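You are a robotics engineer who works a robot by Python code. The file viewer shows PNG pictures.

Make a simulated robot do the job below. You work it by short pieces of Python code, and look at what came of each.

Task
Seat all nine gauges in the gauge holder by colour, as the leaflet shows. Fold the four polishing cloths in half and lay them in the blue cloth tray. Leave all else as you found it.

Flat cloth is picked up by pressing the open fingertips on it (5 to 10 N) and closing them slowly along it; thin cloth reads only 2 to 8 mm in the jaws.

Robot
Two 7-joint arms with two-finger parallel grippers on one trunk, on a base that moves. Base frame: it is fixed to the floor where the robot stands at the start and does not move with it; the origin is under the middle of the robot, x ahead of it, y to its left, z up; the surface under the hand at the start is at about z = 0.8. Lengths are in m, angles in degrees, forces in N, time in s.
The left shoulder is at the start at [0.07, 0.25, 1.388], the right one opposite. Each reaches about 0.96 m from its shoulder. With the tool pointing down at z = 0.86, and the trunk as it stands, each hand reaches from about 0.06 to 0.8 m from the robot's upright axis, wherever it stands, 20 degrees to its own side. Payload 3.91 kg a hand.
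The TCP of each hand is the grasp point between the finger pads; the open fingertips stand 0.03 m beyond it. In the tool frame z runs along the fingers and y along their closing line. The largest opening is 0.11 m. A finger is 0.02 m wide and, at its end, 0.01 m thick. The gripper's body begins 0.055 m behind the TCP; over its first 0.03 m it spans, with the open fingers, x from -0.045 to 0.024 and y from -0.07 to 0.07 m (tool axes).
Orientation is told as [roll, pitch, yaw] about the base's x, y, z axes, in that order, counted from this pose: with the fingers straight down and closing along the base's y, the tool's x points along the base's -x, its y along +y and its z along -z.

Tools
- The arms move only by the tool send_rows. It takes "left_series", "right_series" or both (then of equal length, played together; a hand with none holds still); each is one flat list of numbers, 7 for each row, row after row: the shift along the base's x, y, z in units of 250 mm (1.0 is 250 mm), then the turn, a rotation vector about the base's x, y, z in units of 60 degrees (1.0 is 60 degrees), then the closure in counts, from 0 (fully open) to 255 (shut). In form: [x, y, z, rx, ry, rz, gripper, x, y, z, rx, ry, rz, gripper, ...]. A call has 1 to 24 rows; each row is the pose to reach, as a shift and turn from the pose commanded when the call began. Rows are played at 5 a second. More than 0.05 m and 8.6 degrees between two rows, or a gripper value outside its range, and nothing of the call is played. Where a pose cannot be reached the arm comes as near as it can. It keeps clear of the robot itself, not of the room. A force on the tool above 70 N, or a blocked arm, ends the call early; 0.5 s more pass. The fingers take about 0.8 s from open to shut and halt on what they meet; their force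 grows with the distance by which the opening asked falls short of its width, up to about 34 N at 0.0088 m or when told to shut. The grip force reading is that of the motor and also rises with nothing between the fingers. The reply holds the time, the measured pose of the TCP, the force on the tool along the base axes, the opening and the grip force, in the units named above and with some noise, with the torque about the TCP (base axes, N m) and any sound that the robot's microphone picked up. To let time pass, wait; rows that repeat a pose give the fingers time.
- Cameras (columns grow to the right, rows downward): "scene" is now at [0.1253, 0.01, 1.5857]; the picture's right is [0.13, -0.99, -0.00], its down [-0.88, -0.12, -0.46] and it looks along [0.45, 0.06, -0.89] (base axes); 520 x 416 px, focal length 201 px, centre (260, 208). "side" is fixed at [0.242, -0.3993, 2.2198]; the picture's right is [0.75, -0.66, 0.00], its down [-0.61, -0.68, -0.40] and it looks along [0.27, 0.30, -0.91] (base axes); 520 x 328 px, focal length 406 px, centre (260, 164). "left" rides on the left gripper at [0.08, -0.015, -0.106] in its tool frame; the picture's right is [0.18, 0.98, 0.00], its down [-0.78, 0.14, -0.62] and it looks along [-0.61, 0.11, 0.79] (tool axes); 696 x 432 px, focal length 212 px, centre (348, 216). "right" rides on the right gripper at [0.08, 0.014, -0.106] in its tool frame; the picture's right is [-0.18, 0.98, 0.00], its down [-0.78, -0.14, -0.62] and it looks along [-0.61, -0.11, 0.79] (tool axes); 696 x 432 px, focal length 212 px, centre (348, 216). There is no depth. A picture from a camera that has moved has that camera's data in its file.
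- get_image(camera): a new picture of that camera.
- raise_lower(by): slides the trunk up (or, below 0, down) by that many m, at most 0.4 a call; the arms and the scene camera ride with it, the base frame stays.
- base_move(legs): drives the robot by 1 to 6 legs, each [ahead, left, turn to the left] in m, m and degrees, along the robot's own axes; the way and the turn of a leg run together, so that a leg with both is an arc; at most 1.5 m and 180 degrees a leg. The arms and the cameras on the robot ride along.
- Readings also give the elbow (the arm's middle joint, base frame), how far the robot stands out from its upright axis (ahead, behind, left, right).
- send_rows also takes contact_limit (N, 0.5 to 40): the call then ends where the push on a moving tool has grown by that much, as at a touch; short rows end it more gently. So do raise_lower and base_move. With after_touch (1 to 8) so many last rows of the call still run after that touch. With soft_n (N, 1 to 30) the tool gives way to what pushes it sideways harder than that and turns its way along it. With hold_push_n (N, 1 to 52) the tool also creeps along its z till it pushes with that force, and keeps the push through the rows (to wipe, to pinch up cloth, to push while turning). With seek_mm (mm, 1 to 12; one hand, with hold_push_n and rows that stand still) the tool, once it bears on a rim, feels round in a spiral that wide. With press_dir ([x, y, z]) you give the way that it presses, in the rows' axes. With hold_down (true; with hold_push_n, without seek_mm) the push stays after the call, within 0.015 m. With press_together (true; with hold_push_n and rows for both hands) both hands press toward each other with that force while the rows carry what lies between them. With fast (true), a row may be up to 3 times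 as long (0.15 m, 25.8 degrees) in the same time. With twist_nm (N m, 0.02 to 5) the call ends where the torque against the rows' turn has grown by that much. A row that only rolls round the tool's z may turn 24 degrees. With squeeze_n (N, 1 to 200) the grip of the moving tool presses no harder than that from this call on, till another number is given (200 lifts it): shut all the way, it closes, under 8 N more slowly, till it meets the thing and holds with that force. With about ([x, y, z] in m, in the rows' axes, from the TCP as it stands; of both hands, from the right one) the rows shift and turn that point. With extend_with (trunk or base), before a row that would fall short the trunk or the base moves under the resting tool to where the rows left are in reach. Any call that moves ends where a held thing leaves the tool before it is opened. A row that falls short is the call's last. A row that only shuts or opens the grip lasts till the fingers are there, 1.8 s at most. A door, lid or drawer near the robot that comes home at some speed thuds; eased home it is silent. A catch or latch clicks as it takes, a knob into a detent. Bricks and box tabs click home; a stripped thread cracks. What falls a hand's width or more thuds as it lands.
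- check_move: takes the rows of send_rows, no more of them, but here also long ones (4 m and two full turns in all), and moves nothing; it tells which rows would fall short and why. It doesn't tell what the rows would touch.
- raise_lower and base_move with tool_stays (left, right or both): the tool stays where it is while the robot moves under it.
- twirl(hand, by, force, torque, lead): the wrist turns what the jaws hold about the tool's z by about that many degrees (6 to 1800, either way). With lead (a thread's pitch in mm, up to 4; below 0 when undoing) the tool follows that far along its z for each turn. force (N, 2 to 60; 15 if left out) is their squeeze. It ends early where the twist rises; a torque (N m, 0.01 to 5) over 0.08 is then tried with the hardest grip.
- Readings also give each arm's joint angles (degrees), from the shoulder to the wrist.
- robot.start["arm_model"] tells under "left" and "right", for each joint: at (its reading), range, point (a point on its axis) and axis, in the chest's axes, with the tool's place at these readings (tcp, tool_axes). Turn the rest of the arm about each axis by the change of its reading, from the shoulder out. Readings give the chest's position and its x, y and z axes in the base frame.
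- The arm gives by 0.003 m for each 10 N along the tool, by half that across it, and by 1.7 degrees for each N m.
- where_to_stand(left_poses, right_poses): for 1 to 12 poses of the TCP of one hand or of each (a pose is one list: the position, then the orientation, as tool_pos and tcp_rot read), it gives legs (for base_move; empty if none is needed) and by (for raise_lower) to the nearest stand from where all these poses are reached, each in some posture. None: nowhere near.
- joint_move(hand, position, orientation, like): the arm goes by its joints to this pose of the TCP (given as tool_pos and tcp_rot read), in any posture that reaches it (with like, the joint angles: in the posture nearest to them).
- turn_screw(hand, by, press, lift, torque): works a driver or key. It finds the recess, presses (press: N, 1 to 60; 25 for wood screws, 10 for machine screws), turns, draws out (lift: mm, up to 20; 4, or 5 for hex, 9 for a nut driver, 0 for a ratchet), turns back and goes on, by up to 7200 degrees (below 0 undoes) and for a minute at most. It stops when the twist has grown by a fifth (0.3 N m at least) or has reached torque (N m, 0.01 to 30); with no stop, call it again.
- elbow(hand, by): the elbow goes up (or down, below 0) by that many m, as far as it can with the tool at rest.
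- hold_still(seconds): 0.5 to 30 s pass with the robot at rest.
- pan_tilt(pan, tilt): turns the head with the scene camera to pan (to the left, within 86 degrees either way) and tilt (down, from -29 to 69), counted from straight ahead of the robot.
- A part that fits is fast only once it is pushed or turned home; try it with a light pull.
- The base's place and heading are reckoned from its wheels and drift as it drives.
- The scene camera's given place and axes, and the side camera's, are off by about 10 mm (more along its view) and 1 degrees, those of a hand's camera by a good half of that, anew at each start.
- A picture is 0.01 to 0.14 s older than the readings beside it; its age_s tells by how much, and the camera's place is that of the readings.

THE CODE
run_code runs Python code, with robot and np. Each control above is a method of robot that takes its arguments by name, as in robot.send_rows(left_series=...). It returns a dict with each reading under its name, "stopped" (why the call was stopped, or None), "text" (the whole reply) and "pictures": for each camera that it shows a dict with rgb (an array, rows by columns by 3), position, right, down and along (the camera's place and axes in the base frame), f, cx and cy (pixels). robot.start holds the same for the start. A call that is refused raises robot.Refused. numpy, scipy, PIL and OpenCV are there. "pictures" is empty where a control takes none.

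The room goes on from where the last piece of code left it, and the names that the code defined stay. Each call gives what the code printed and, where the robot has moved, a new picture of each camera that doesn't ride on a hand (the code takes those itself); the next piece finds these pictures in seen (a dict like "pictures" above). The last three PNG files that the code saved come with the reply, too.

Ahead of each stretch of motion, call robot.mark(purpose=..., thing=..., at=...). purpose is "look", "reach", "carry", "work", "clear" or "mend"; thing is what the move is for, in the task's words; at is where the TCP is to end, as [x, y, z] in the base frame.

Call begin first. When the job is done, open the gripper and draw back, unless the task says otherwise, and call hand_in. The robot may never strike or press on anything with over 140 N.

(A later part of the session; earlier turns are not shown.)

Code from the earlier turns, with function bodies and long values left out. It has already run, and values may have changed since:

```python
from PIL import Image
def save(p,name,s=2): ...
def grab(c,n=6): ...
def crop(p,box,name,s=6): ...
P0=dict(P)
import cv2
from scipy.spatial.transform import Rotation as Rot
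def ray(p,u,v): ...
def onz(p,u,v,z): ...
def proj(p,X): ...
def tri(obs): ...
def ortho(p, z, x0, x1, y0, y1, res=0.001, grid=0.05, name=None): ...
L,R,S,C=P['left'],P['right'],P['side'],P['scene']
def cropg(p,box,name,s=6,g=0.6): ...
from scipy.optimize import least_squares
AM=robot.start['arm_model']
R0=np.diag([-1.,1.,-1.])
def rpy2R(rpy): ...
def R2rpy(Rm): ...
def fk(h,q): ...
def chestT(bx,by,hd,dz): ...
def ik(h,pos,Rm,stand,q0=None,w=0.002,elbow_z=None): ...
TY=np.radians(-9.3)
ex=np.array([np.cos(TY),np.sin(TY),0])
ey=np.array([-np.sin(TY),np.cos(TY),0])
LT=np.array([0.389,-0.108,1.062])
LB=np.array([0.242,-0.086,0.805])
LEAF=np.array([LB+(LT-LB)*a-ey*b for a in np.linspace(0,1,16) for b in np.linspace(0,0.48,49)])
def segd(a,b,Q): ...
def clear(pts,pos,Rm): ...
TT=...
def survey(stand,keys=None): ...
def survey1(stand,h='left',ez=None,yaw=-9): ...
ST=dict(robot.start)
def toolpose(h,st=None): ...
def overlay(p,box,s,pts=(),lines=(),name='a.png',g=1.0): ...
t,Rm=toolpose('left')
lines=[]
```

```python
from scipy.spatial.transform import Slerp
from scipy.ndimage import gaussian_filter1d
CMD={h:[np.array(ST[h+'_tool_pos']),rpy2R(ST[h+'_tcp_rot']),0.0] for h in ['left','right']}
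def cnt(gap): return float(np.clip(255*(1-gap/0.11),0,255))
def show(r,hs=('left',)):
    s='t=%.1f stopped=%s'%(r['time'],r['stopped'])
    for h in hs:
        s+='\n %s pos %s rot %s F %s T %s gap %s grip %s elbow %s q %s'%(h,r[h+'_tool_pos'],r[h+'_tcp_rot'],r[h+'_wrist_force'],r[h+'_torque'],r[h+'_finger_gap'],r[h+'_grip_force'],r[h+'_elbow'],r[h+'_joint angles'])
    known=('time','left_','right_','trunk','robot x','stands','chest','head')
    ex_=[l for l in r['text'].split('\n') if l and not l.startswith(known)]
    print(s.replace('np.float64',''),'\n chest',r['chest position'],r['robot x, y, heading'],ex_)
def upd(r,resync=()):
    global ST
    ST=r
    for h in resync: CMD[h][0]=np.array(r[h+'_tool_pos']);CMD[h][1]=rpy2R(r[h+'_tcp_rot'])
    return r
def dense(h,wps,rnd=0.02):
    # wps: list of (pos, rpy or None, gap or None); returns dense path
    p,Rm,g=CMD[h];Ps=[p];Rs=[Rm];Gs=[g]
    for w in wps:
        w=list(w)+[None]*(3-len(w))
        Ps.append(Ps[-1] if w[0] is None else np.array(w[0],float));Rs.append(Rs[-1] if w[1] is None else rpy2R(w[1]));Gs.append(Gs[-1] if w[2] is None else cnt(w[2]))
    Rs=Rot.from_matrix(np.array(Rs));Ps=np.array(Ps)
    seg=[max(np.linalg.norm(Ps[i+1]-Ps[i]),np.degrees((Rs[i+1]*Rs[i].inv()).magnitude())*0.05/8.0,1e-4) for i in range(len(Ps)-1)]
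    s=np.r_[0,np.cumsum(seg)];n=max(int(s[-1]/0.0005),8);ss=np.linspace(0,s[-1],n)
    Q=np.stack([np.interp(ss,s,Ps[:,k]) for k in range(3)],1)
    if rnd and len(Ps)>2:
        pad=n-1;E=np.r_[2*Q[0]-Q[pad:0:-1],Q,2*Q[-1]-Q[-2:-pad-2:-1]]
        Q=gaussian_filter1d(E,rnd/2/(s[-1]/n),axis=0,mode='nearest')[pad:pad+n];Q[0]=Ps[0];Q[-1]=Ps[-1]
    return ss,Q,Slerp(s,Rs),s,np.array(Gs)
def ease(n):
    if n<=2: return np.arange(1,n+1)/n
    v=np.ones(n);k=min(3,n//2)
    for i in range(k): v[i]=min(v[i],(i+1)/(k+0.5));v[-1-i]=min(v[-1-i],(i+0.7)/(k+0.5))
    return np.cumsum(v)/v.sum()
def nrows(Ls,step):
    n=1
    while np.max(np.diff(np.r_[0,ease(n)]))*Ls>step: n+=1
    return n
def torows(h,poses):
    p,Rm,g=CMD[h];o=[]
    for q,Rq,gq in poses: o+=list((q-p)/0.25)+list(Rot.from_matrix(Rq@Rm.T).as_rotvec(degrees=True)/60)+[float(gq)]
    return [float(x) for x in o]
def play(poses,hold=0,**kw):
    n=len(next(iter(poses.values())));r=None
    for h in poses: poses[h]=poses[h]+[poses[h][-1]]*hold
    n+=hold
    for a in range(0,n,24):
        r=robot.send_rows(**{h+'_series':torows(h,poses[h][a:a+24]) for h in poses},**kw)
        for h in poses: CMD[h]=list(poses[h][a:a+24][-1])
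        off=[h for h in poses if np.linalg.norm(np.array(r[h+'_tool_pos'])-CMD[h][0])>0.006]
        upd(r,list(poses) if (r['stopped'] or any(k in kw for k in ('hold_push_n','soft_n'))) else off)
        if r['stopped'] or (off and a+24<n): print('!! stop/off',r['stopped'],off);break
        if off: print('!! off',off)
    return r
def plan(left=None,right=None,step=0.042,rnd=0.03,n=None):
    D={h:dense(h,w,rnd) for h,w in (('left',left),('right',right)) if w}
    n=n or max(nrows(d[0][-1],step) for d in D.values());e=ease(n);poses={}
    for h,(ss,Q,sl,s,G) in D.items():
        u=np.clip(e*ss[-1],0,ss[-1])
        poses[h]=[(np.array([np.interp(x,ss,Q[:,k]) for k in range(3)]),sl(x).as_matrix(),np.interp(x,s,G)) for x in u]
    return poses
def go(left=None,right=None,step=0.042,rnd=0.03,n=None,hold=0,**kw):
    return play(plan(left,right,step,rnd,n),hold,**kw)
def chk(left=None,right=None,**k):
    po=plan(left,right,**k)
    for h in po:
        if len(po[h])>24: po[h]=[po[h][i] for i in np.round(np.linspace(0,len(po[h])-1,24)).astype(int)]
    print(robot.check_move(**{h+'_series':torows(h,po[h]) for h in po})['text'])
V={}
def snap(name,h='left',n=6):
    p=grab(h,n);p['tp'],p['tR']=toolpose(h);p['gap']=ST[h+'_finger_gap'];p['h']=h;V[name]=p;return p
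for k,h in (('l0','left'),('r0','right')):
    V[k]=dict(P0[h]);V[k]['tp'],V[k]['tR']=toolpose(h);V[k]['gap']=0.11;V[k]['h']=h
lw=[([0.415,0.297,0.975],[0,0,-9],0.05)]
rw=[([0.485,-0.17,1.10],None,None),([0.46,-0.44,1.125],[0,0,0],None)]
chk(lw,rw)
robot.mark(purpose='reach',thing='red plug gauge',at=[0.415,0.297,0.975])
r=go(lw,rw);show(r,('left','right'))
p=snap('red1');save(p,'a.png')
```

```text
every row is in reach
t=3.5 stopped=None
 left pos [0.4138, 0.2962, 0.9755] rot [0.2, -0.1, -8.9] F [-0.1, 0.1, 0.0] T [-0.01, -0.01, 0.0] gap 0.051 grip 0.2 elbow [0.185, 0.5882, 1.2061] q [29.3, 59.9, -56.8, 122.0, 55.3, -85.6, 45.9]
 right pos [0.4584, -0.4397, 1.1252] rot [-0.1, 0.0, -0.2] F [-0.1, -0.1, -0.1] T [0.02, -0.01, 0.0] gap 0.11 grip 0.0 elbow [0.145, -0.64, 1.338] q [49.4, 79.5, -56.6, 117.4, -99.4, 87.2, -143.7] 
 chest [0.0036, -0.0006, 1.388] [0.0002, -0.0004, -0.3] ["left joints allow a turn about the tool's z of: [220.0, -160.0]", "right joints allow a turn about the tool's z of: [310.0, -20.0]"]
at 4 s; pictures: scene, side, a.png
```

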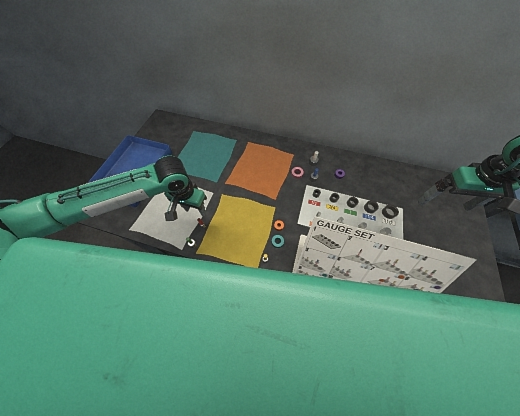

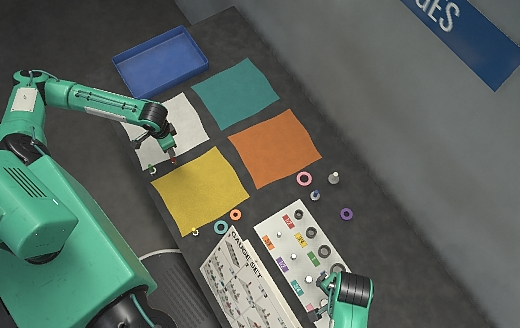

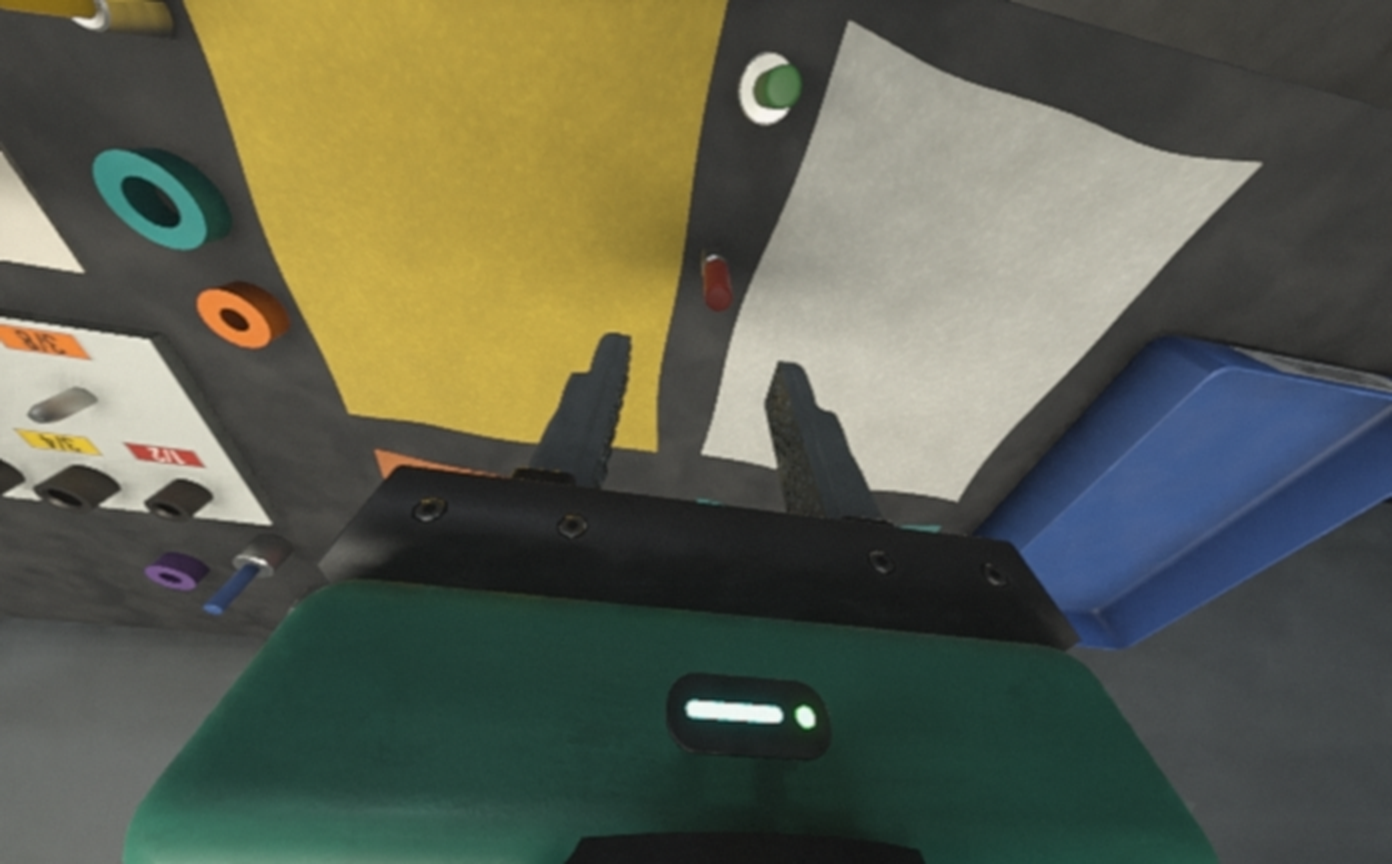

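```python
def tiles(items,name='a.png',hw=12,s=12,cols=5,g=0.7):
    T=[]
    for p,u,v,lab in items:
        a=(255*(np.clip(p['rgb'],0,255)/255.)**g).astype(np.uint8)
        M=np.array([[1/s,0,u-hw+0.5/s-0.5],[0,1/s,v-hw+0.5/s-0.5]])
        t=cv2.warpAffine(a,M,(2*hw*s,2*hw*s),flags=cv2.INTER_CUBIC|cv2.WARP_INVERSE_MAP)
        c=hw*s
        cv2.drawMarker(t,(c,c),(255,0,255),cv2.MARKER_CROSS,14,1)
        cv2.putText(t,'%s %.1f,%.1f'%(lab,u,v),(3,14),0,0.5,(0,255,0),1);cv2.rectangle(t,(0,0),(2*c-1,2*c-1),(0,0,0),1)
        T.append(t)
    while len(T)%cols: T.append(np.zeros_like(T[0]))
    Image.fromarray(np.vstack([np.hstack(T[i:i+cols]) for i in range(0,len(T),cols)])).save(name)
def subpix(p,u,v,w=4):
    g=np.float32(np.asarray(p['rgb']).max(2))
    c=np.array([[[u-0.5,v-0.5]]],np.float32);cv2.cornerSubPix(g,c,(w,w),(-1,-1),(3,40,0.01));return tuple(c[0,0]+0.5)
OBS={'l0':{'yFR':(196,100.5),'yFL':(355.5,152),'oNR':(205.5,127.5),'wFR':(376,157.5),'wFL':(489,204),'wNL':(658,34),'hFL':(133.2,168.4),'hNL':(91.8,23.4),'tNL':(478,217.5)},
'red1':{'yFR':(174,207),'yFL':(328.5,226),'oNR':(187,225),'wFR':(350.5,227),'wFL':(479,251),'wNL':(631,81),'hFL':(136.5,262.5),'hNL':(75.5,168.5),'tNL':(470,263)}}
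for k in OBS:
    for n in OBS[k]:
        if n not in('tNL',): OBS[k][n]=subpix(V[k],*OBS[k][n])
OBS['l0'].update({'redtop':(431.1,30.1),'bluetop':(93.2,206.2),'purple':(61,196.4),'orange':(148.8,17.2),'bredtop':(75.2,140.8)})
OBS['red1'].update({'redtop':(359,149),'bluetop':(106,304.3),'purple':(85,288.5),'orange':(117.2,159.7),'bredtop':(83.5,253)})
tiles([(V[k],*OBS[k][n],n) for n in OBS['l0'] for k in OBS],cols=6,s=10)
cropg(V['red1'],(270,110,430,250),'b.png',9,0.6)
print(ik('left',ST['left_tool_pos'],toolpose('left')[1],(0,0,0,0)))
```

```text
(array([ 30.4586989 ,  59.93258514, -58.37888015, 121.52450935,
        55.6647563 , -85.06718813,  46.13574066]), np.float64(7.272697647250055e-08), np.float64(3.533241748342249e-05), array([[0.0702    , 0.174     , 1.3886    ],
       [0.07019469, 0.2496    , 1.38860063],
       [0.10089434, 0.35342081, 1.33688341],
       [0.18896733, 0.58721827, 1.20895611],
       [0.26960501, 0.50089688, 1.18750357],
       [0.41329089, 0.29556744, 1.16550171],
       [0.41341812, 0.2957407 , 1.11050122]]))
at 4 s; pictures: a.png, b.png
```

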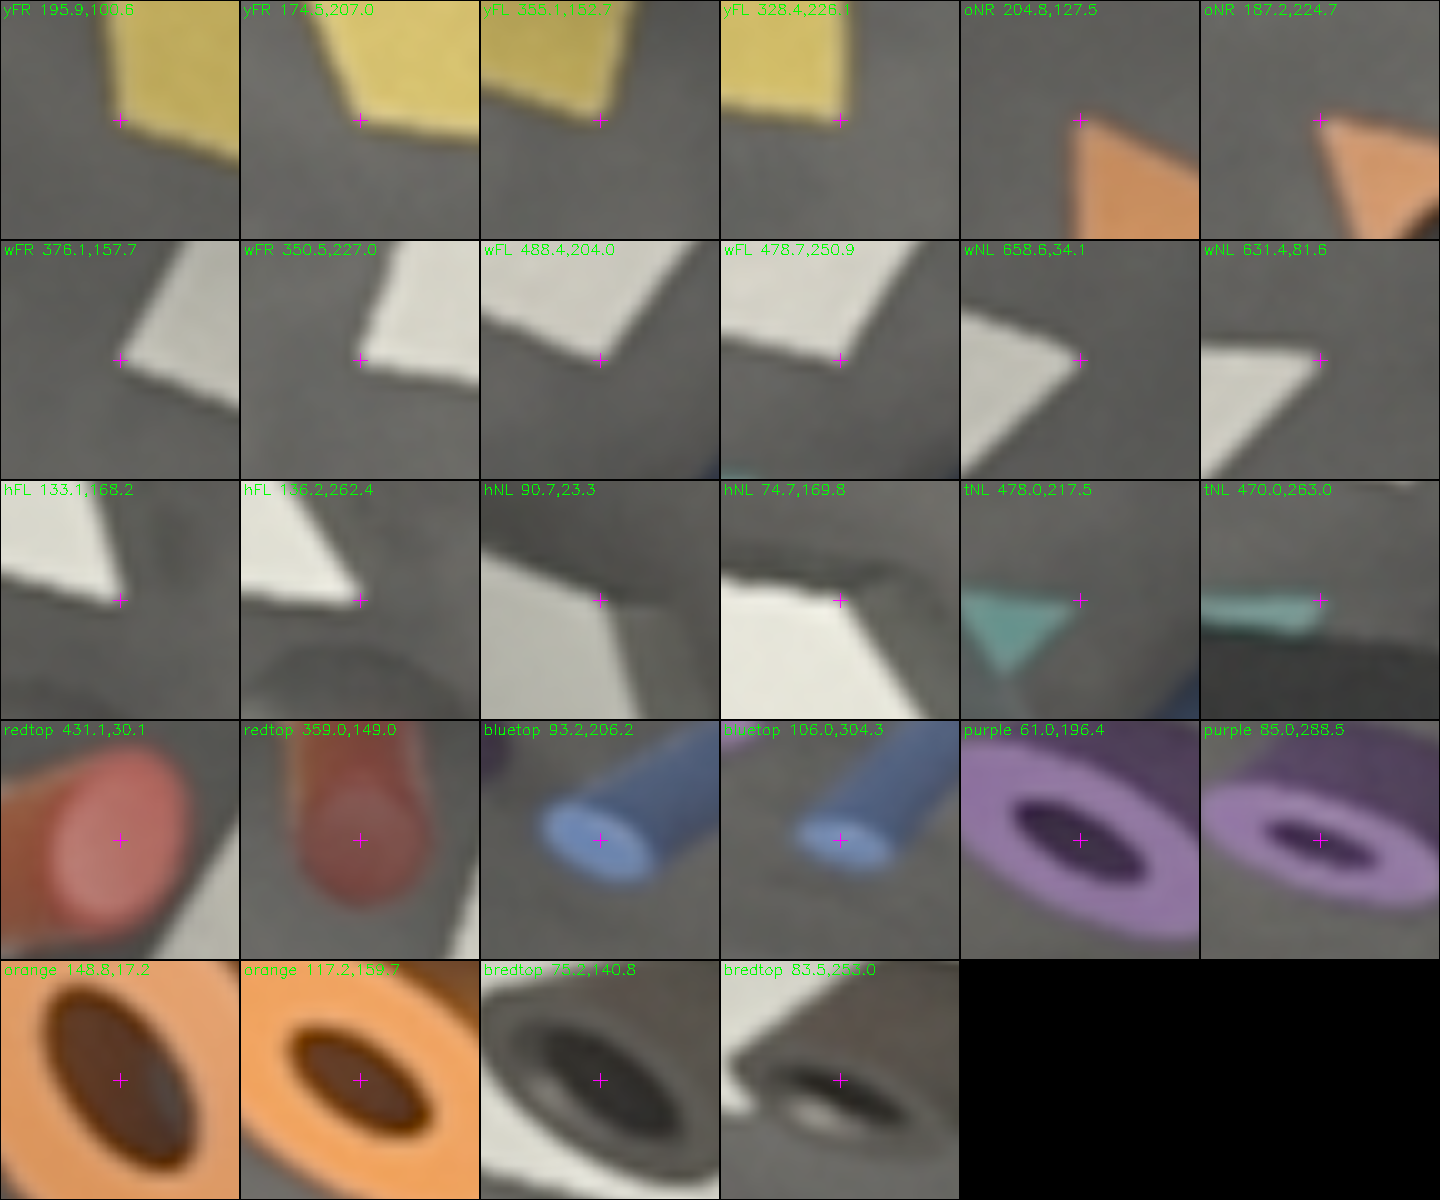

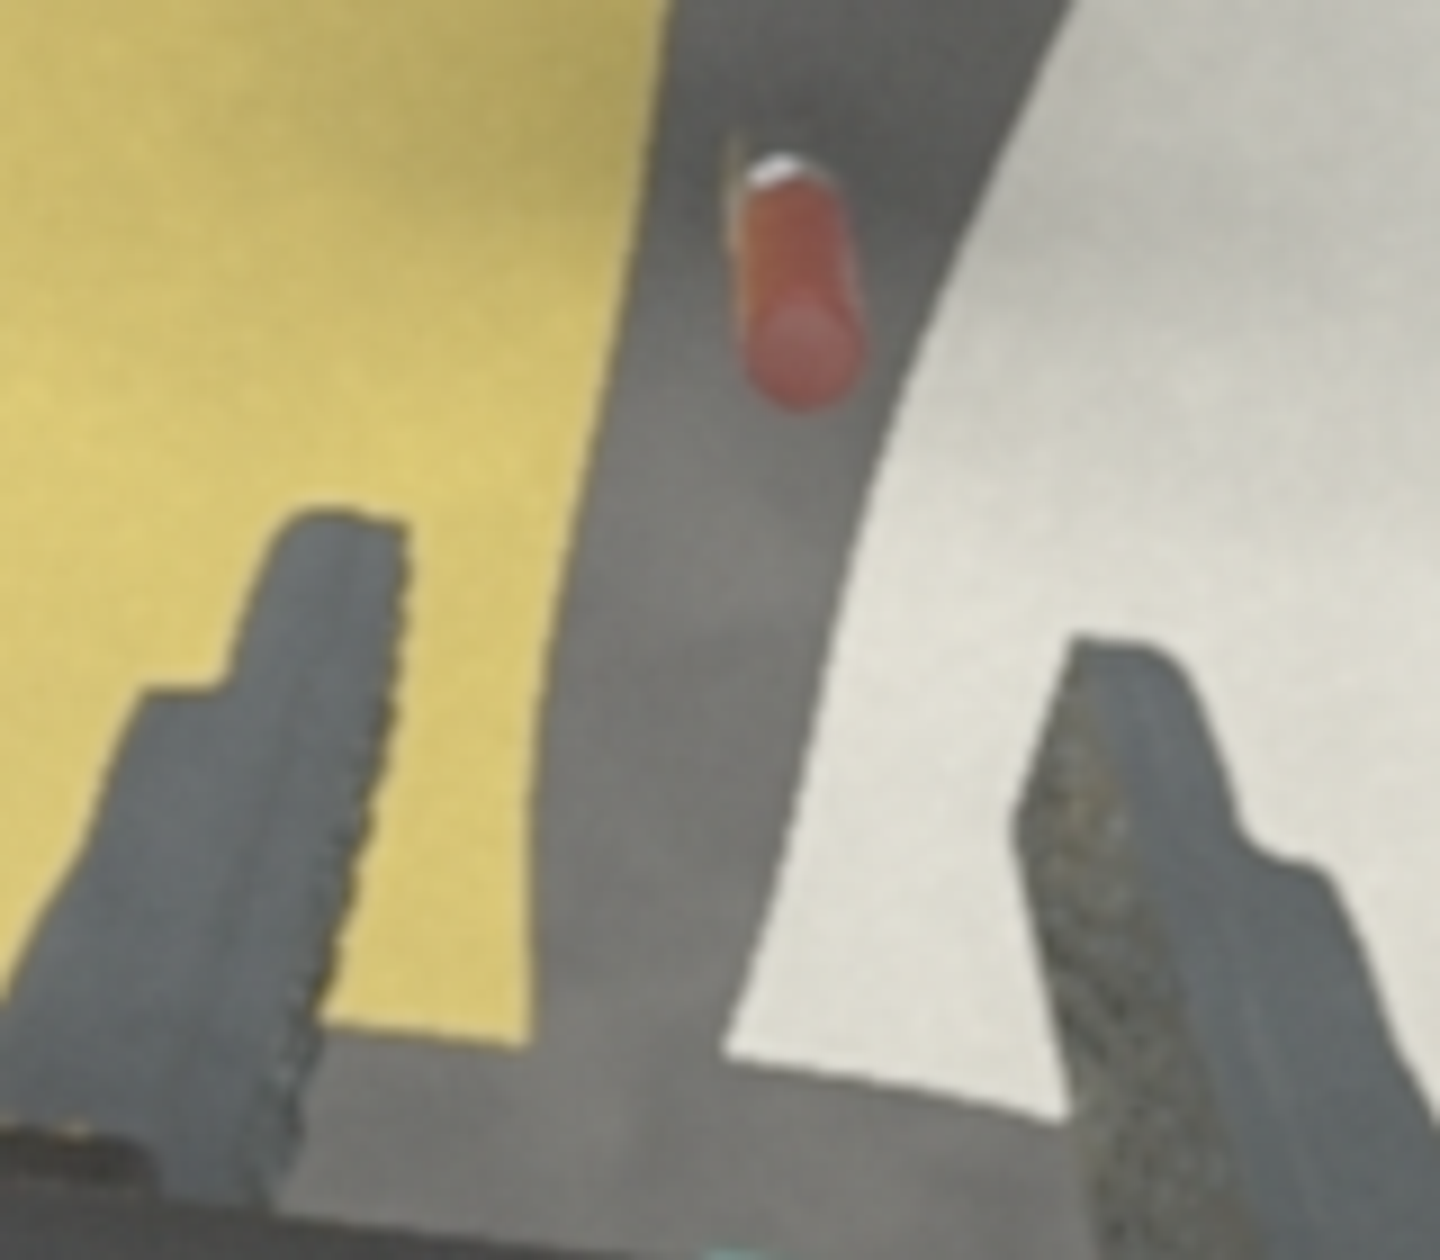

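```python
OBS['red1'].update({'redtop':(359.3,149.2),'bluetop':(106.3,304.7),'purple':(85,289),'orange':(117.2,159.9),'bredtop':(84.3,255.6)})
OBS['l0'].update({'bluetop':(92.9,206.4),'bredtop':(76,141.2)})
for k in OBS: OBS[k].pop('tNL',None); OBS[k].pop('hNL',None)
def mount(p):
    Rc=np.stack([p['right'],p['down'],p['along']],1)
    return p['tR'].T@(np.array(p['position'])-p['tp']),p['tR'].T@Rc
M0={'left':mount(V['l0']),'right':mount(V['r0'])}
print(M0['left'],mount(V['red1']))
CAL={'left':np.zeros(6),'right':np.zeros(6)}
def camtool(h,c=None):
    c=CAL[h] if c is None else c
    t,Rc=M0[h];Rc=Rot.from_matrix(Rc).as_matrix()@Rot.from_rotvec(c[:3]).as_matrix()
    return dict(position=t+c[3:6],right=Rc[:,0],down=Rc[:,1],along=Rc[:,2],f=211.7,cx=348.,cy=216.)
def cam(p,c=None,d=None):
    h=p['h'];c=CAL[h] if c is None else c
    Rt,tp=p['tR'],p['tp']
    if d is not None: Rt=Rot.from_rotvec(d[:3]).as_matrix()@Rt;tp=tp+d[3:]
    k=camtool(h,c);q=dict(p)
    q.update(position=tp+Rt@k['position'],right=Rt@k['right'],down=Rt@k['down'],along=Rt@k['along']);return q
FING={'left':[(0.11,1,-1,272.2,160.6),(0.11,1,1,428,187.4),(0.11,-1,-1,272.4,185.6),(0.11,-1,1,418,207),(0.051,1,-1,315.6,167.9),(0.051,1,1,389.3,180.4),(0.051,-1,1,382.2,202)]}
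PLANE=['yFR','yFL','oNR','wFR','wFL','wNL']
def BA(views,h='left',sp=0.0006,sr=0.0015,verbose=True):
    names=sorted({n for k in views for n in OBS[k] if sum(n in OBS[j] for j in views)>1})
    X0=np.array([tri([(cam(V[k]),*OBS[k][n]) for k in views if n in OBS[k]])[0] for n in names])
    nv=len(views)
    def f(x,det=False):
        c=x[:6];w,zt,dg,zp=x[6:10];D=x[10:10+6*nv].reshape(-1,6);X=x[10+6*nv:].reshape(-1,3);e=[];dd={}
        for k,d in zip(views,D):
            q=cam(V[k],c,d);idx=[i for i,n in enumerate(names) if n in OBS[k]]
            ee=proj(q,X[idx])-np.array([OBS[k][names[i]] for i in idx]);e.append(ee.ravel()/0.35);dd[k]={names[i]:np.round(a,1).tolist() for i,a in zip(idx,ee)}
        ct=camtool(h,c);fe=np.array([proj(ct,[sx*w,sy*(g+dg)/2,zt])-[u,v] for g,sx,sy,u,v in FING[h]]);e.append(fe.ravel()/0.5)
        e+=[c[:3]/0.012,c[3:]/0.005,[(w-0.01)/0.001,(zt-0.03)/0.001,dg/0.001],D[:,:3].ravel()/sr,D[:,3:].ravel()/sp,[(X[i,2]-zp)/0.0015 for i,n in enumerate(names) if n in PLANE]]
        if det: return dd,fe
        return np.concatenate(e)
    s=least_squares(f,np.r_[CAL[h],0.01,0.03,0,0.8,np.zeros(6*nv),X0.ravel()],x_scale='jac',loss='soft_l1')
    x=s.x;X=dict(zip(names,x[10+6*nv:].reshape(-1,3)))
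    if verbose:
        print('cal deg',np.round(np.degrees(x[:3]),2),'mm',np.round(x[3:6]*1000,1),'finger',np.round(x[6:10],4),'cost',s.cost)
        dd,fe=f(x,True);print('finger res',np.round(fe,1).tolist())
        for k,d in zip(views,x[10:10+6*nv].reshape(-1,6)): print(k,np.round(np.degrees(d[:3]),2),np.round(d[3:]*1000,1),{n:v for n,v in dd[k].items() if max(map(abs,v))>0.55})
        for n in X: print(n,np.round(X[n],4))
    return x[:6],X
CAL['left'],X=BA(['l0','red1'])
```

```text
(array([ 0.08003658, -0.01500557, -0.10553444]), array([[ 1.77962601e-01, -7.75727378e-01, -6.05356962e-01],
       [ 9.84029572e-01,  1.40615988e-01,  1.09068654e-01],
       [ 4.93152568e-04, -6.15101193e-01,  7.88455495e-01]])) (array([ 0.0799324 , -0.0148091 , -0.10559201]), array([[ 1.77480689e-01, -7.76441167e-01, -6.04655012e-01],
       [ 9.84094528e-01,  1.40265667e-01,  1.08849331e-01],
       [ 3.25366121e-04, -6.14359916e-01,  7.89041285e-01]]))
cal deg [-0.36 -0.05 -0.09] mm [-3.1 -0.6  0.9] finger [0.0095 0.03   0.0015 0.8028] cost 7.033745995450886
finger res [[-0.4, 0.2], [0.1, -0.6], [0.5, -0.4], [0.2, 0.6], [0.1, 0.2], [-0.1, -0.1], [-0.4, -0.0]]
l0 [ 0.07 -0.03  0.02] [ 0.1  0.2 -0.1] {}
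red1 [-0.07  0.03 -0.03] [-0.1 -0.2  0.1] {}
bluetop [ 0.7146 -0.1423  0.877 ]
bredtop [ 0.6228 -0.1512  0.8392]
hFL [ 0.6723 -0.1128  0.813 ]
oNR [0.581  0.0203 0.8028]
orange [ 0.4567 -0.0068  0.8177]
purple [ 0.7542 -0.2627  0.8214]
redtop [0.4133 0.3054 0.8746]
wFL [0.6328 0.5497 0.8038]
wFR [0.5799 0.3023 0.8023]
wNL [0.3569 0.6088 0.8021]
yFL [0.5776 0.264  0.8032]
yFR [0.5431 0.0162 0.8027]
at 4 s; pictures: none, as the robot has not moved
```

```python
robot.mark(purpose='reach',thing='red plug gauge',at=[0.414,0.306,0.87])
r=go([([0.414,0.3058,0.93],None,0.04),([0.414,0.3058,0.870],None,0.034)],step=0.028);show(r)
p=snap('red2');q=cam(p)
def circ(c,r,n=48): a=np.linspace(0,2*np.pi,n+1);return np.array(c)+r*np.stack([np.cos(a),np.sin(a),0*a],1)
c=X['redtop']
overlay(q,(280,110,420,260),8,lines=[circ(c,0.0065),circ([c[0],c[1],0.83],0.0065),circ([c[0],c[1],0.802],0.0064)],g=0.6)
save(p,'b.png')
```

```text
t=5.4 stopped=None
 left pos [0.413, 0.3054, 0.8707] rot [-0.1, 0.1, -8.9] F [-0.1, 0.1, 0.1] T [-0.01, -0.02, 0.0] gap 0.033 grip 0.1 elbow [0.1741, 0.57, 1.1709] q [23.1, 55.5, -60.4, 110.0, 47.8, -74.9, 41.5] 
 chest [0.0036, -0.0006, 1.388] [0.0002, -0.0004, -0.3] ["left joints allow a turn about the tool's z of: [230.0, -200.0]"]
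at 5 s; pictures: scene, side, a.png, b.png
```

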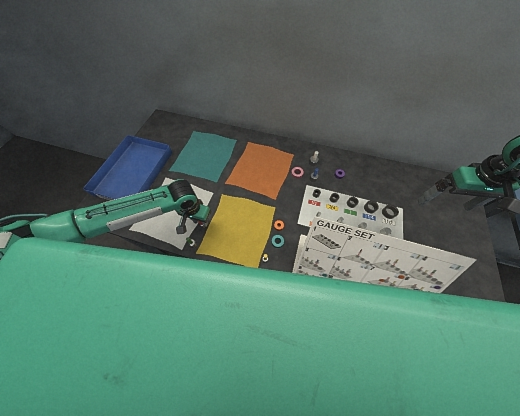

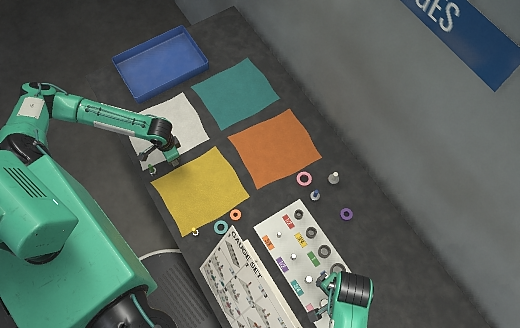

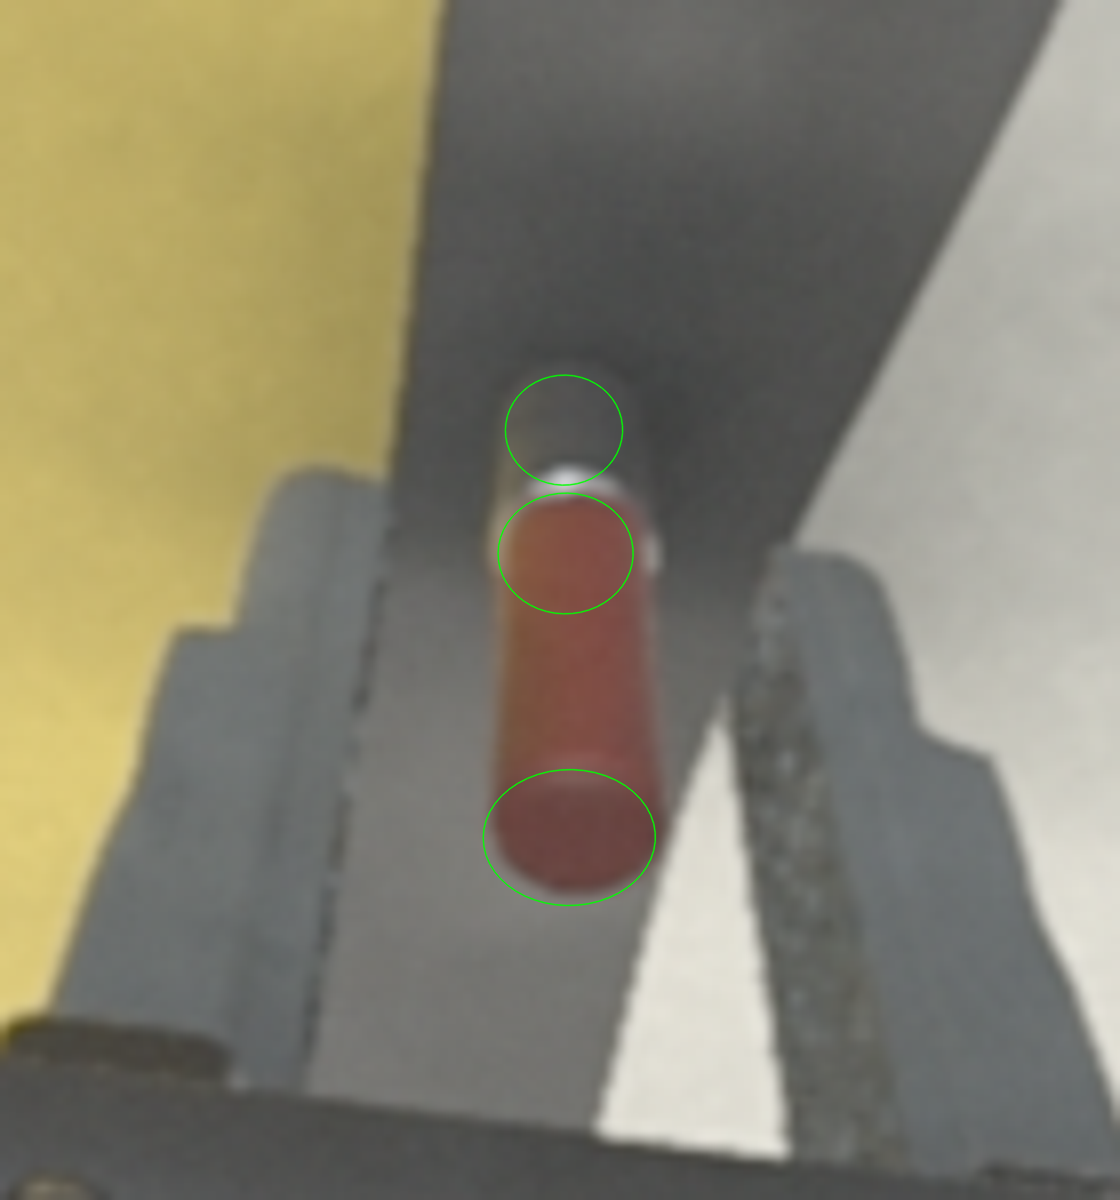

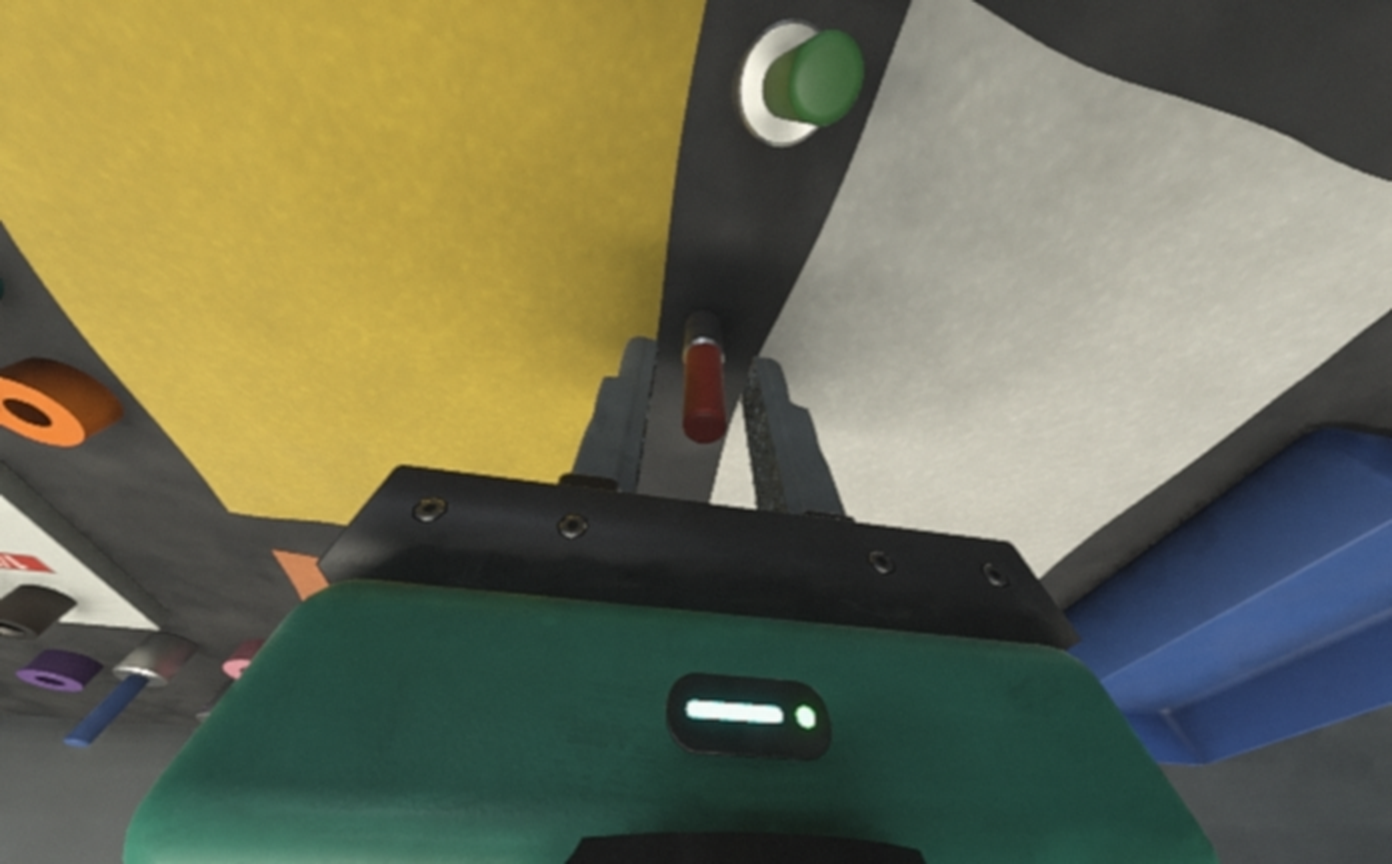

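```python
p=V['red2']
OBS['red2']={'redtop':(280+577/8,110+824/8),'yFR':subpix(p,114.5,256),'oNR':subpix(p,136,275),'bluetop':(38.5,371),'purple':(26.5,340.2),'orange':(12.3,205.3),'hFL':subpix(p,80.5,314.5),'greentop':(416,38.5)}
OBS['red1']['greentop']=(391,43.3)
FING['left']+=[(0.033,1,-1,280+390/8,110+483/8),(0.033,1,1,280+772/8,110+545/8)]
CAL['left'],X=BA(['l0','red1','red2'])
def grip(h,gaps,**kw):
    p,Rm,g=CMD[h];return play({h:[(p,Rm,cnt(x)) for x in gaps]},**kw)
robot.mark(purpose='reach',thing='red plug gauge',at=[0.414,0.306,0.87])
r=grip('left',[0.022,0.014,0.0],squeeze_n=25);show(r)
p=snap('red3');cropg(p,(280,110,420,260),'a.png',6,0.6)
if 0.008<r['left_finger_gap']<0.016:
    robot.mark(purpose='carry',thing='red plug gauge',at=[0.5,0.2,0.99])
    r=go([([0.414,0.3058,0.93],None,None),([0.51,0.14,0.98],[0,0,0],None)]);show(r)
    p=snap('red4');save(p,'b.png')
```

```text
cal deg [-0.33 -0.15 -0.07] mm [-3.3 -0.2  1.2] finger [0.0095 0.03   0.0012 0.8006] cost 15.688960186806263
finger res [[-0.5, 0.3], [0.1, -0.7], [0.5, -0.3], [0.2, 0.5], [0.1, 0.2], [-0.3, -0.1], [-0.5, -0.1], [0.0, -0.1], [0.3, 0.1]]
l0 [ 0.06 -0.01  0.07] [0.3 0.2 0.1] {}
red1 [-0.04  0.09 -0.01] [-0.2  0.1 -0.2] {}
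red2 [-0.01 -0.06 -0.06] [-0.  -0.3  0.2] {'orange': [0.6, 0.8], 'purple': [-0.6, -0.2]}
bluetop [ 0.7182 -0.1473  0.8737]
bredtop [ 0.6244 -0.1548  0.8366]
greentop [0.3319 0.3223 0.8911]
hFL [ 0.6734 -0.1146  0.8114]
oNR [0.5819 0.0189 0.8007]
orange [ 0.4564 -0.0079  0.8164]
purple [ 0.7597 -0.2709  0.8165]
redtop [0.4135 0.3058 0.8726]
wFL [0.6339 0.5505 0.8017]
wFR [0.5808 0.3024 0.8002]
wNL [0.3572 0.61   0.8004]
yFL [0.5785 0.264  0.801 ]
yFR [0.544  0.0144 0.8   ]
t=6.8 stopped=None
 left pos [0.413, 0.3057, 0.8711] rot [0.1, 0.2, -8.9] F [-0.2, 0.5, 0.4] T [-0.06, -0.04, 0.01] gap 0.0132 grip 21.4 elbow [0.174, 0.5702, 1.1699] q [23.2, 55.4, -60.4, 110.1, 47.7, -75.2, 41.6] 
 chest [0.0037, -0.0006, 1.3879] [0.0002, -0.0004, -0.3] ["left joints allow a turn about the tool's z of: [230.0, -200.0]"]
t=9.5 stopped=None
 left pos [0.509, 0.1395, 0.9814] rot [0.1, -0.1, -0.1] F [-0.2, 0.2, -0.7] T [-0.04, -0.03, 0.0] gap 0.0132 grip 21.7 elbow [0.302, 0.447, 1.1278] q [40.0, 31.9, -59.2, 105.6, 50.0, -98.9, 58.7] 
 chest [0.0042, -0.0015, 1.3879] [0.0002, -0.0004, -0.3] ["left joints allow a turn about the tool's z of: [240.0, -130.0]"]
at 10 s; pictures: scene, side, a.png, b.png
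```

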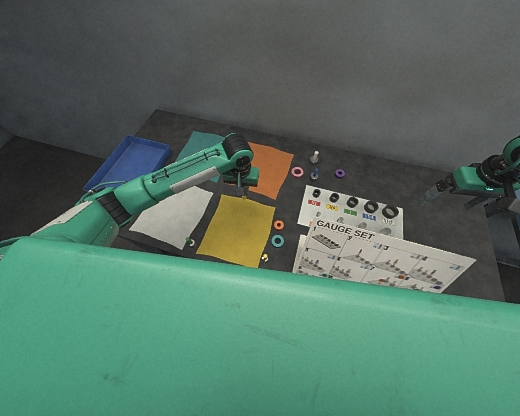

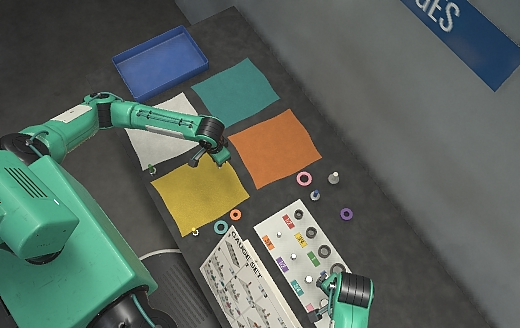

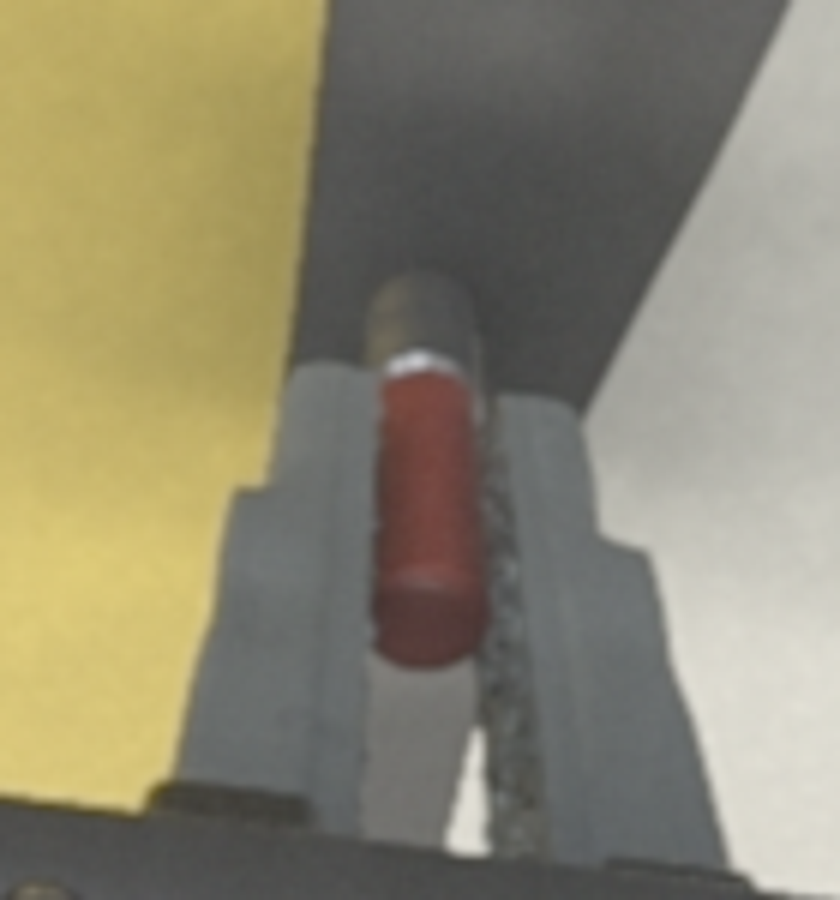

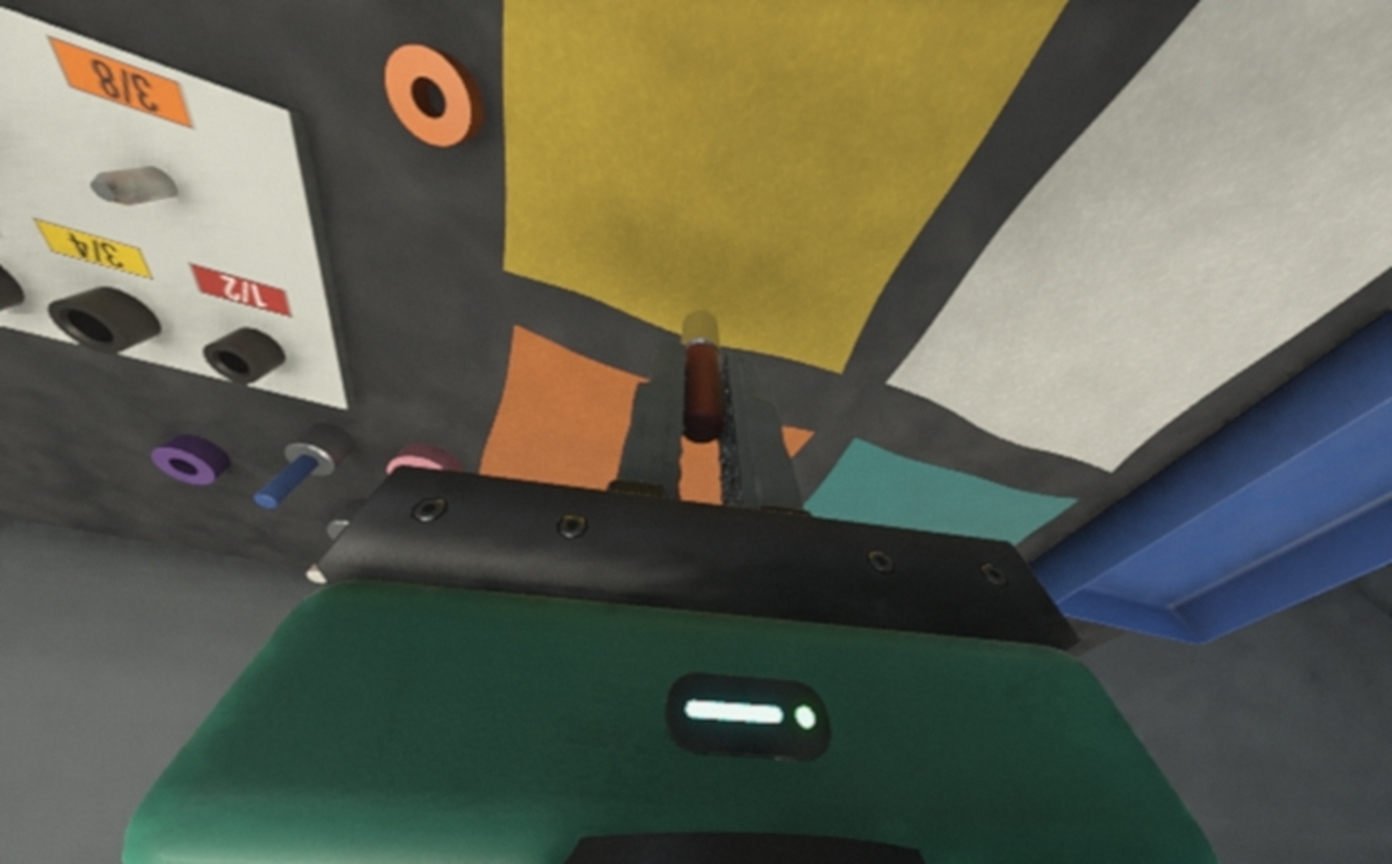

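```python
q=cam(V['red1']);e1,e2=onz(q,505,0.5,0.8),onz(q,696,55,0.8);print(e1,e2)
dE=(e1-np.array([0.071,-0.2,0.8]))@ex;print('edge distance at stand',dE)
p=V['red4']
OBS['red4']={'yFR':subpix(p,252,135),'yFL':subpix(p,421.5,187),'oNR':subpix(p,257,162.5),'wFR':subpix(p,443,191.5),'wFL':subpix(p,556,236),'hFL':subpix(p,174,204.5),'bluetop':(133,250.3),'purple':(91.5,233),'orange':(214.3,48.5),'bredtop':(116,182)}
if dE>0.115:
    robot.mark(purpose='carry',thing='red plug gauge',at=[0.60,-0.15,0.98])
    r=upd(robot.base_move(legs=[[0.088,-0.193,-10]]),['left','right']);show(r,('left','right'))
    p=snap('red5');save(p,'a.png')
```

```text
[0.297344   0.43819925 0.8       ] [0.33278935 0.65846852 0.8       ]
edge distance at stand 0.12023343460916856
t=11.8 stopped=None
 left pos [0.5952, -0.1493, 0.9804] rot [0.1, -0.1, -10.3] F [-0.1, -0.4, -0.3] T [0.06, -0.02, -0.01] gap 0.0132 grip 21.6 elbow [0.4451, 0.1901, 1.1279] q [39.9, 32.0, -59.3, 105.6, 49.9, -98.8, 58.6]
 right pos [0.4437, -0.712, 1.1254] rot [-0.1, 0.1, -10.4] F [0.0, 0.3, -0.2] T [-0.03, 0.01, 0.01] gap 0.11 grip 0.0 elbow [0.0993, -0.853, 1.339] q [49.4, 79.6, -56.6, 117.5, -99.3, 87.2, -143.7] 
 chest [0.0739, -0.1998, 1.3879] [0.0704, -0.1986, -10.2] []
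at 12 s; pictures: scene, side, a.png
```

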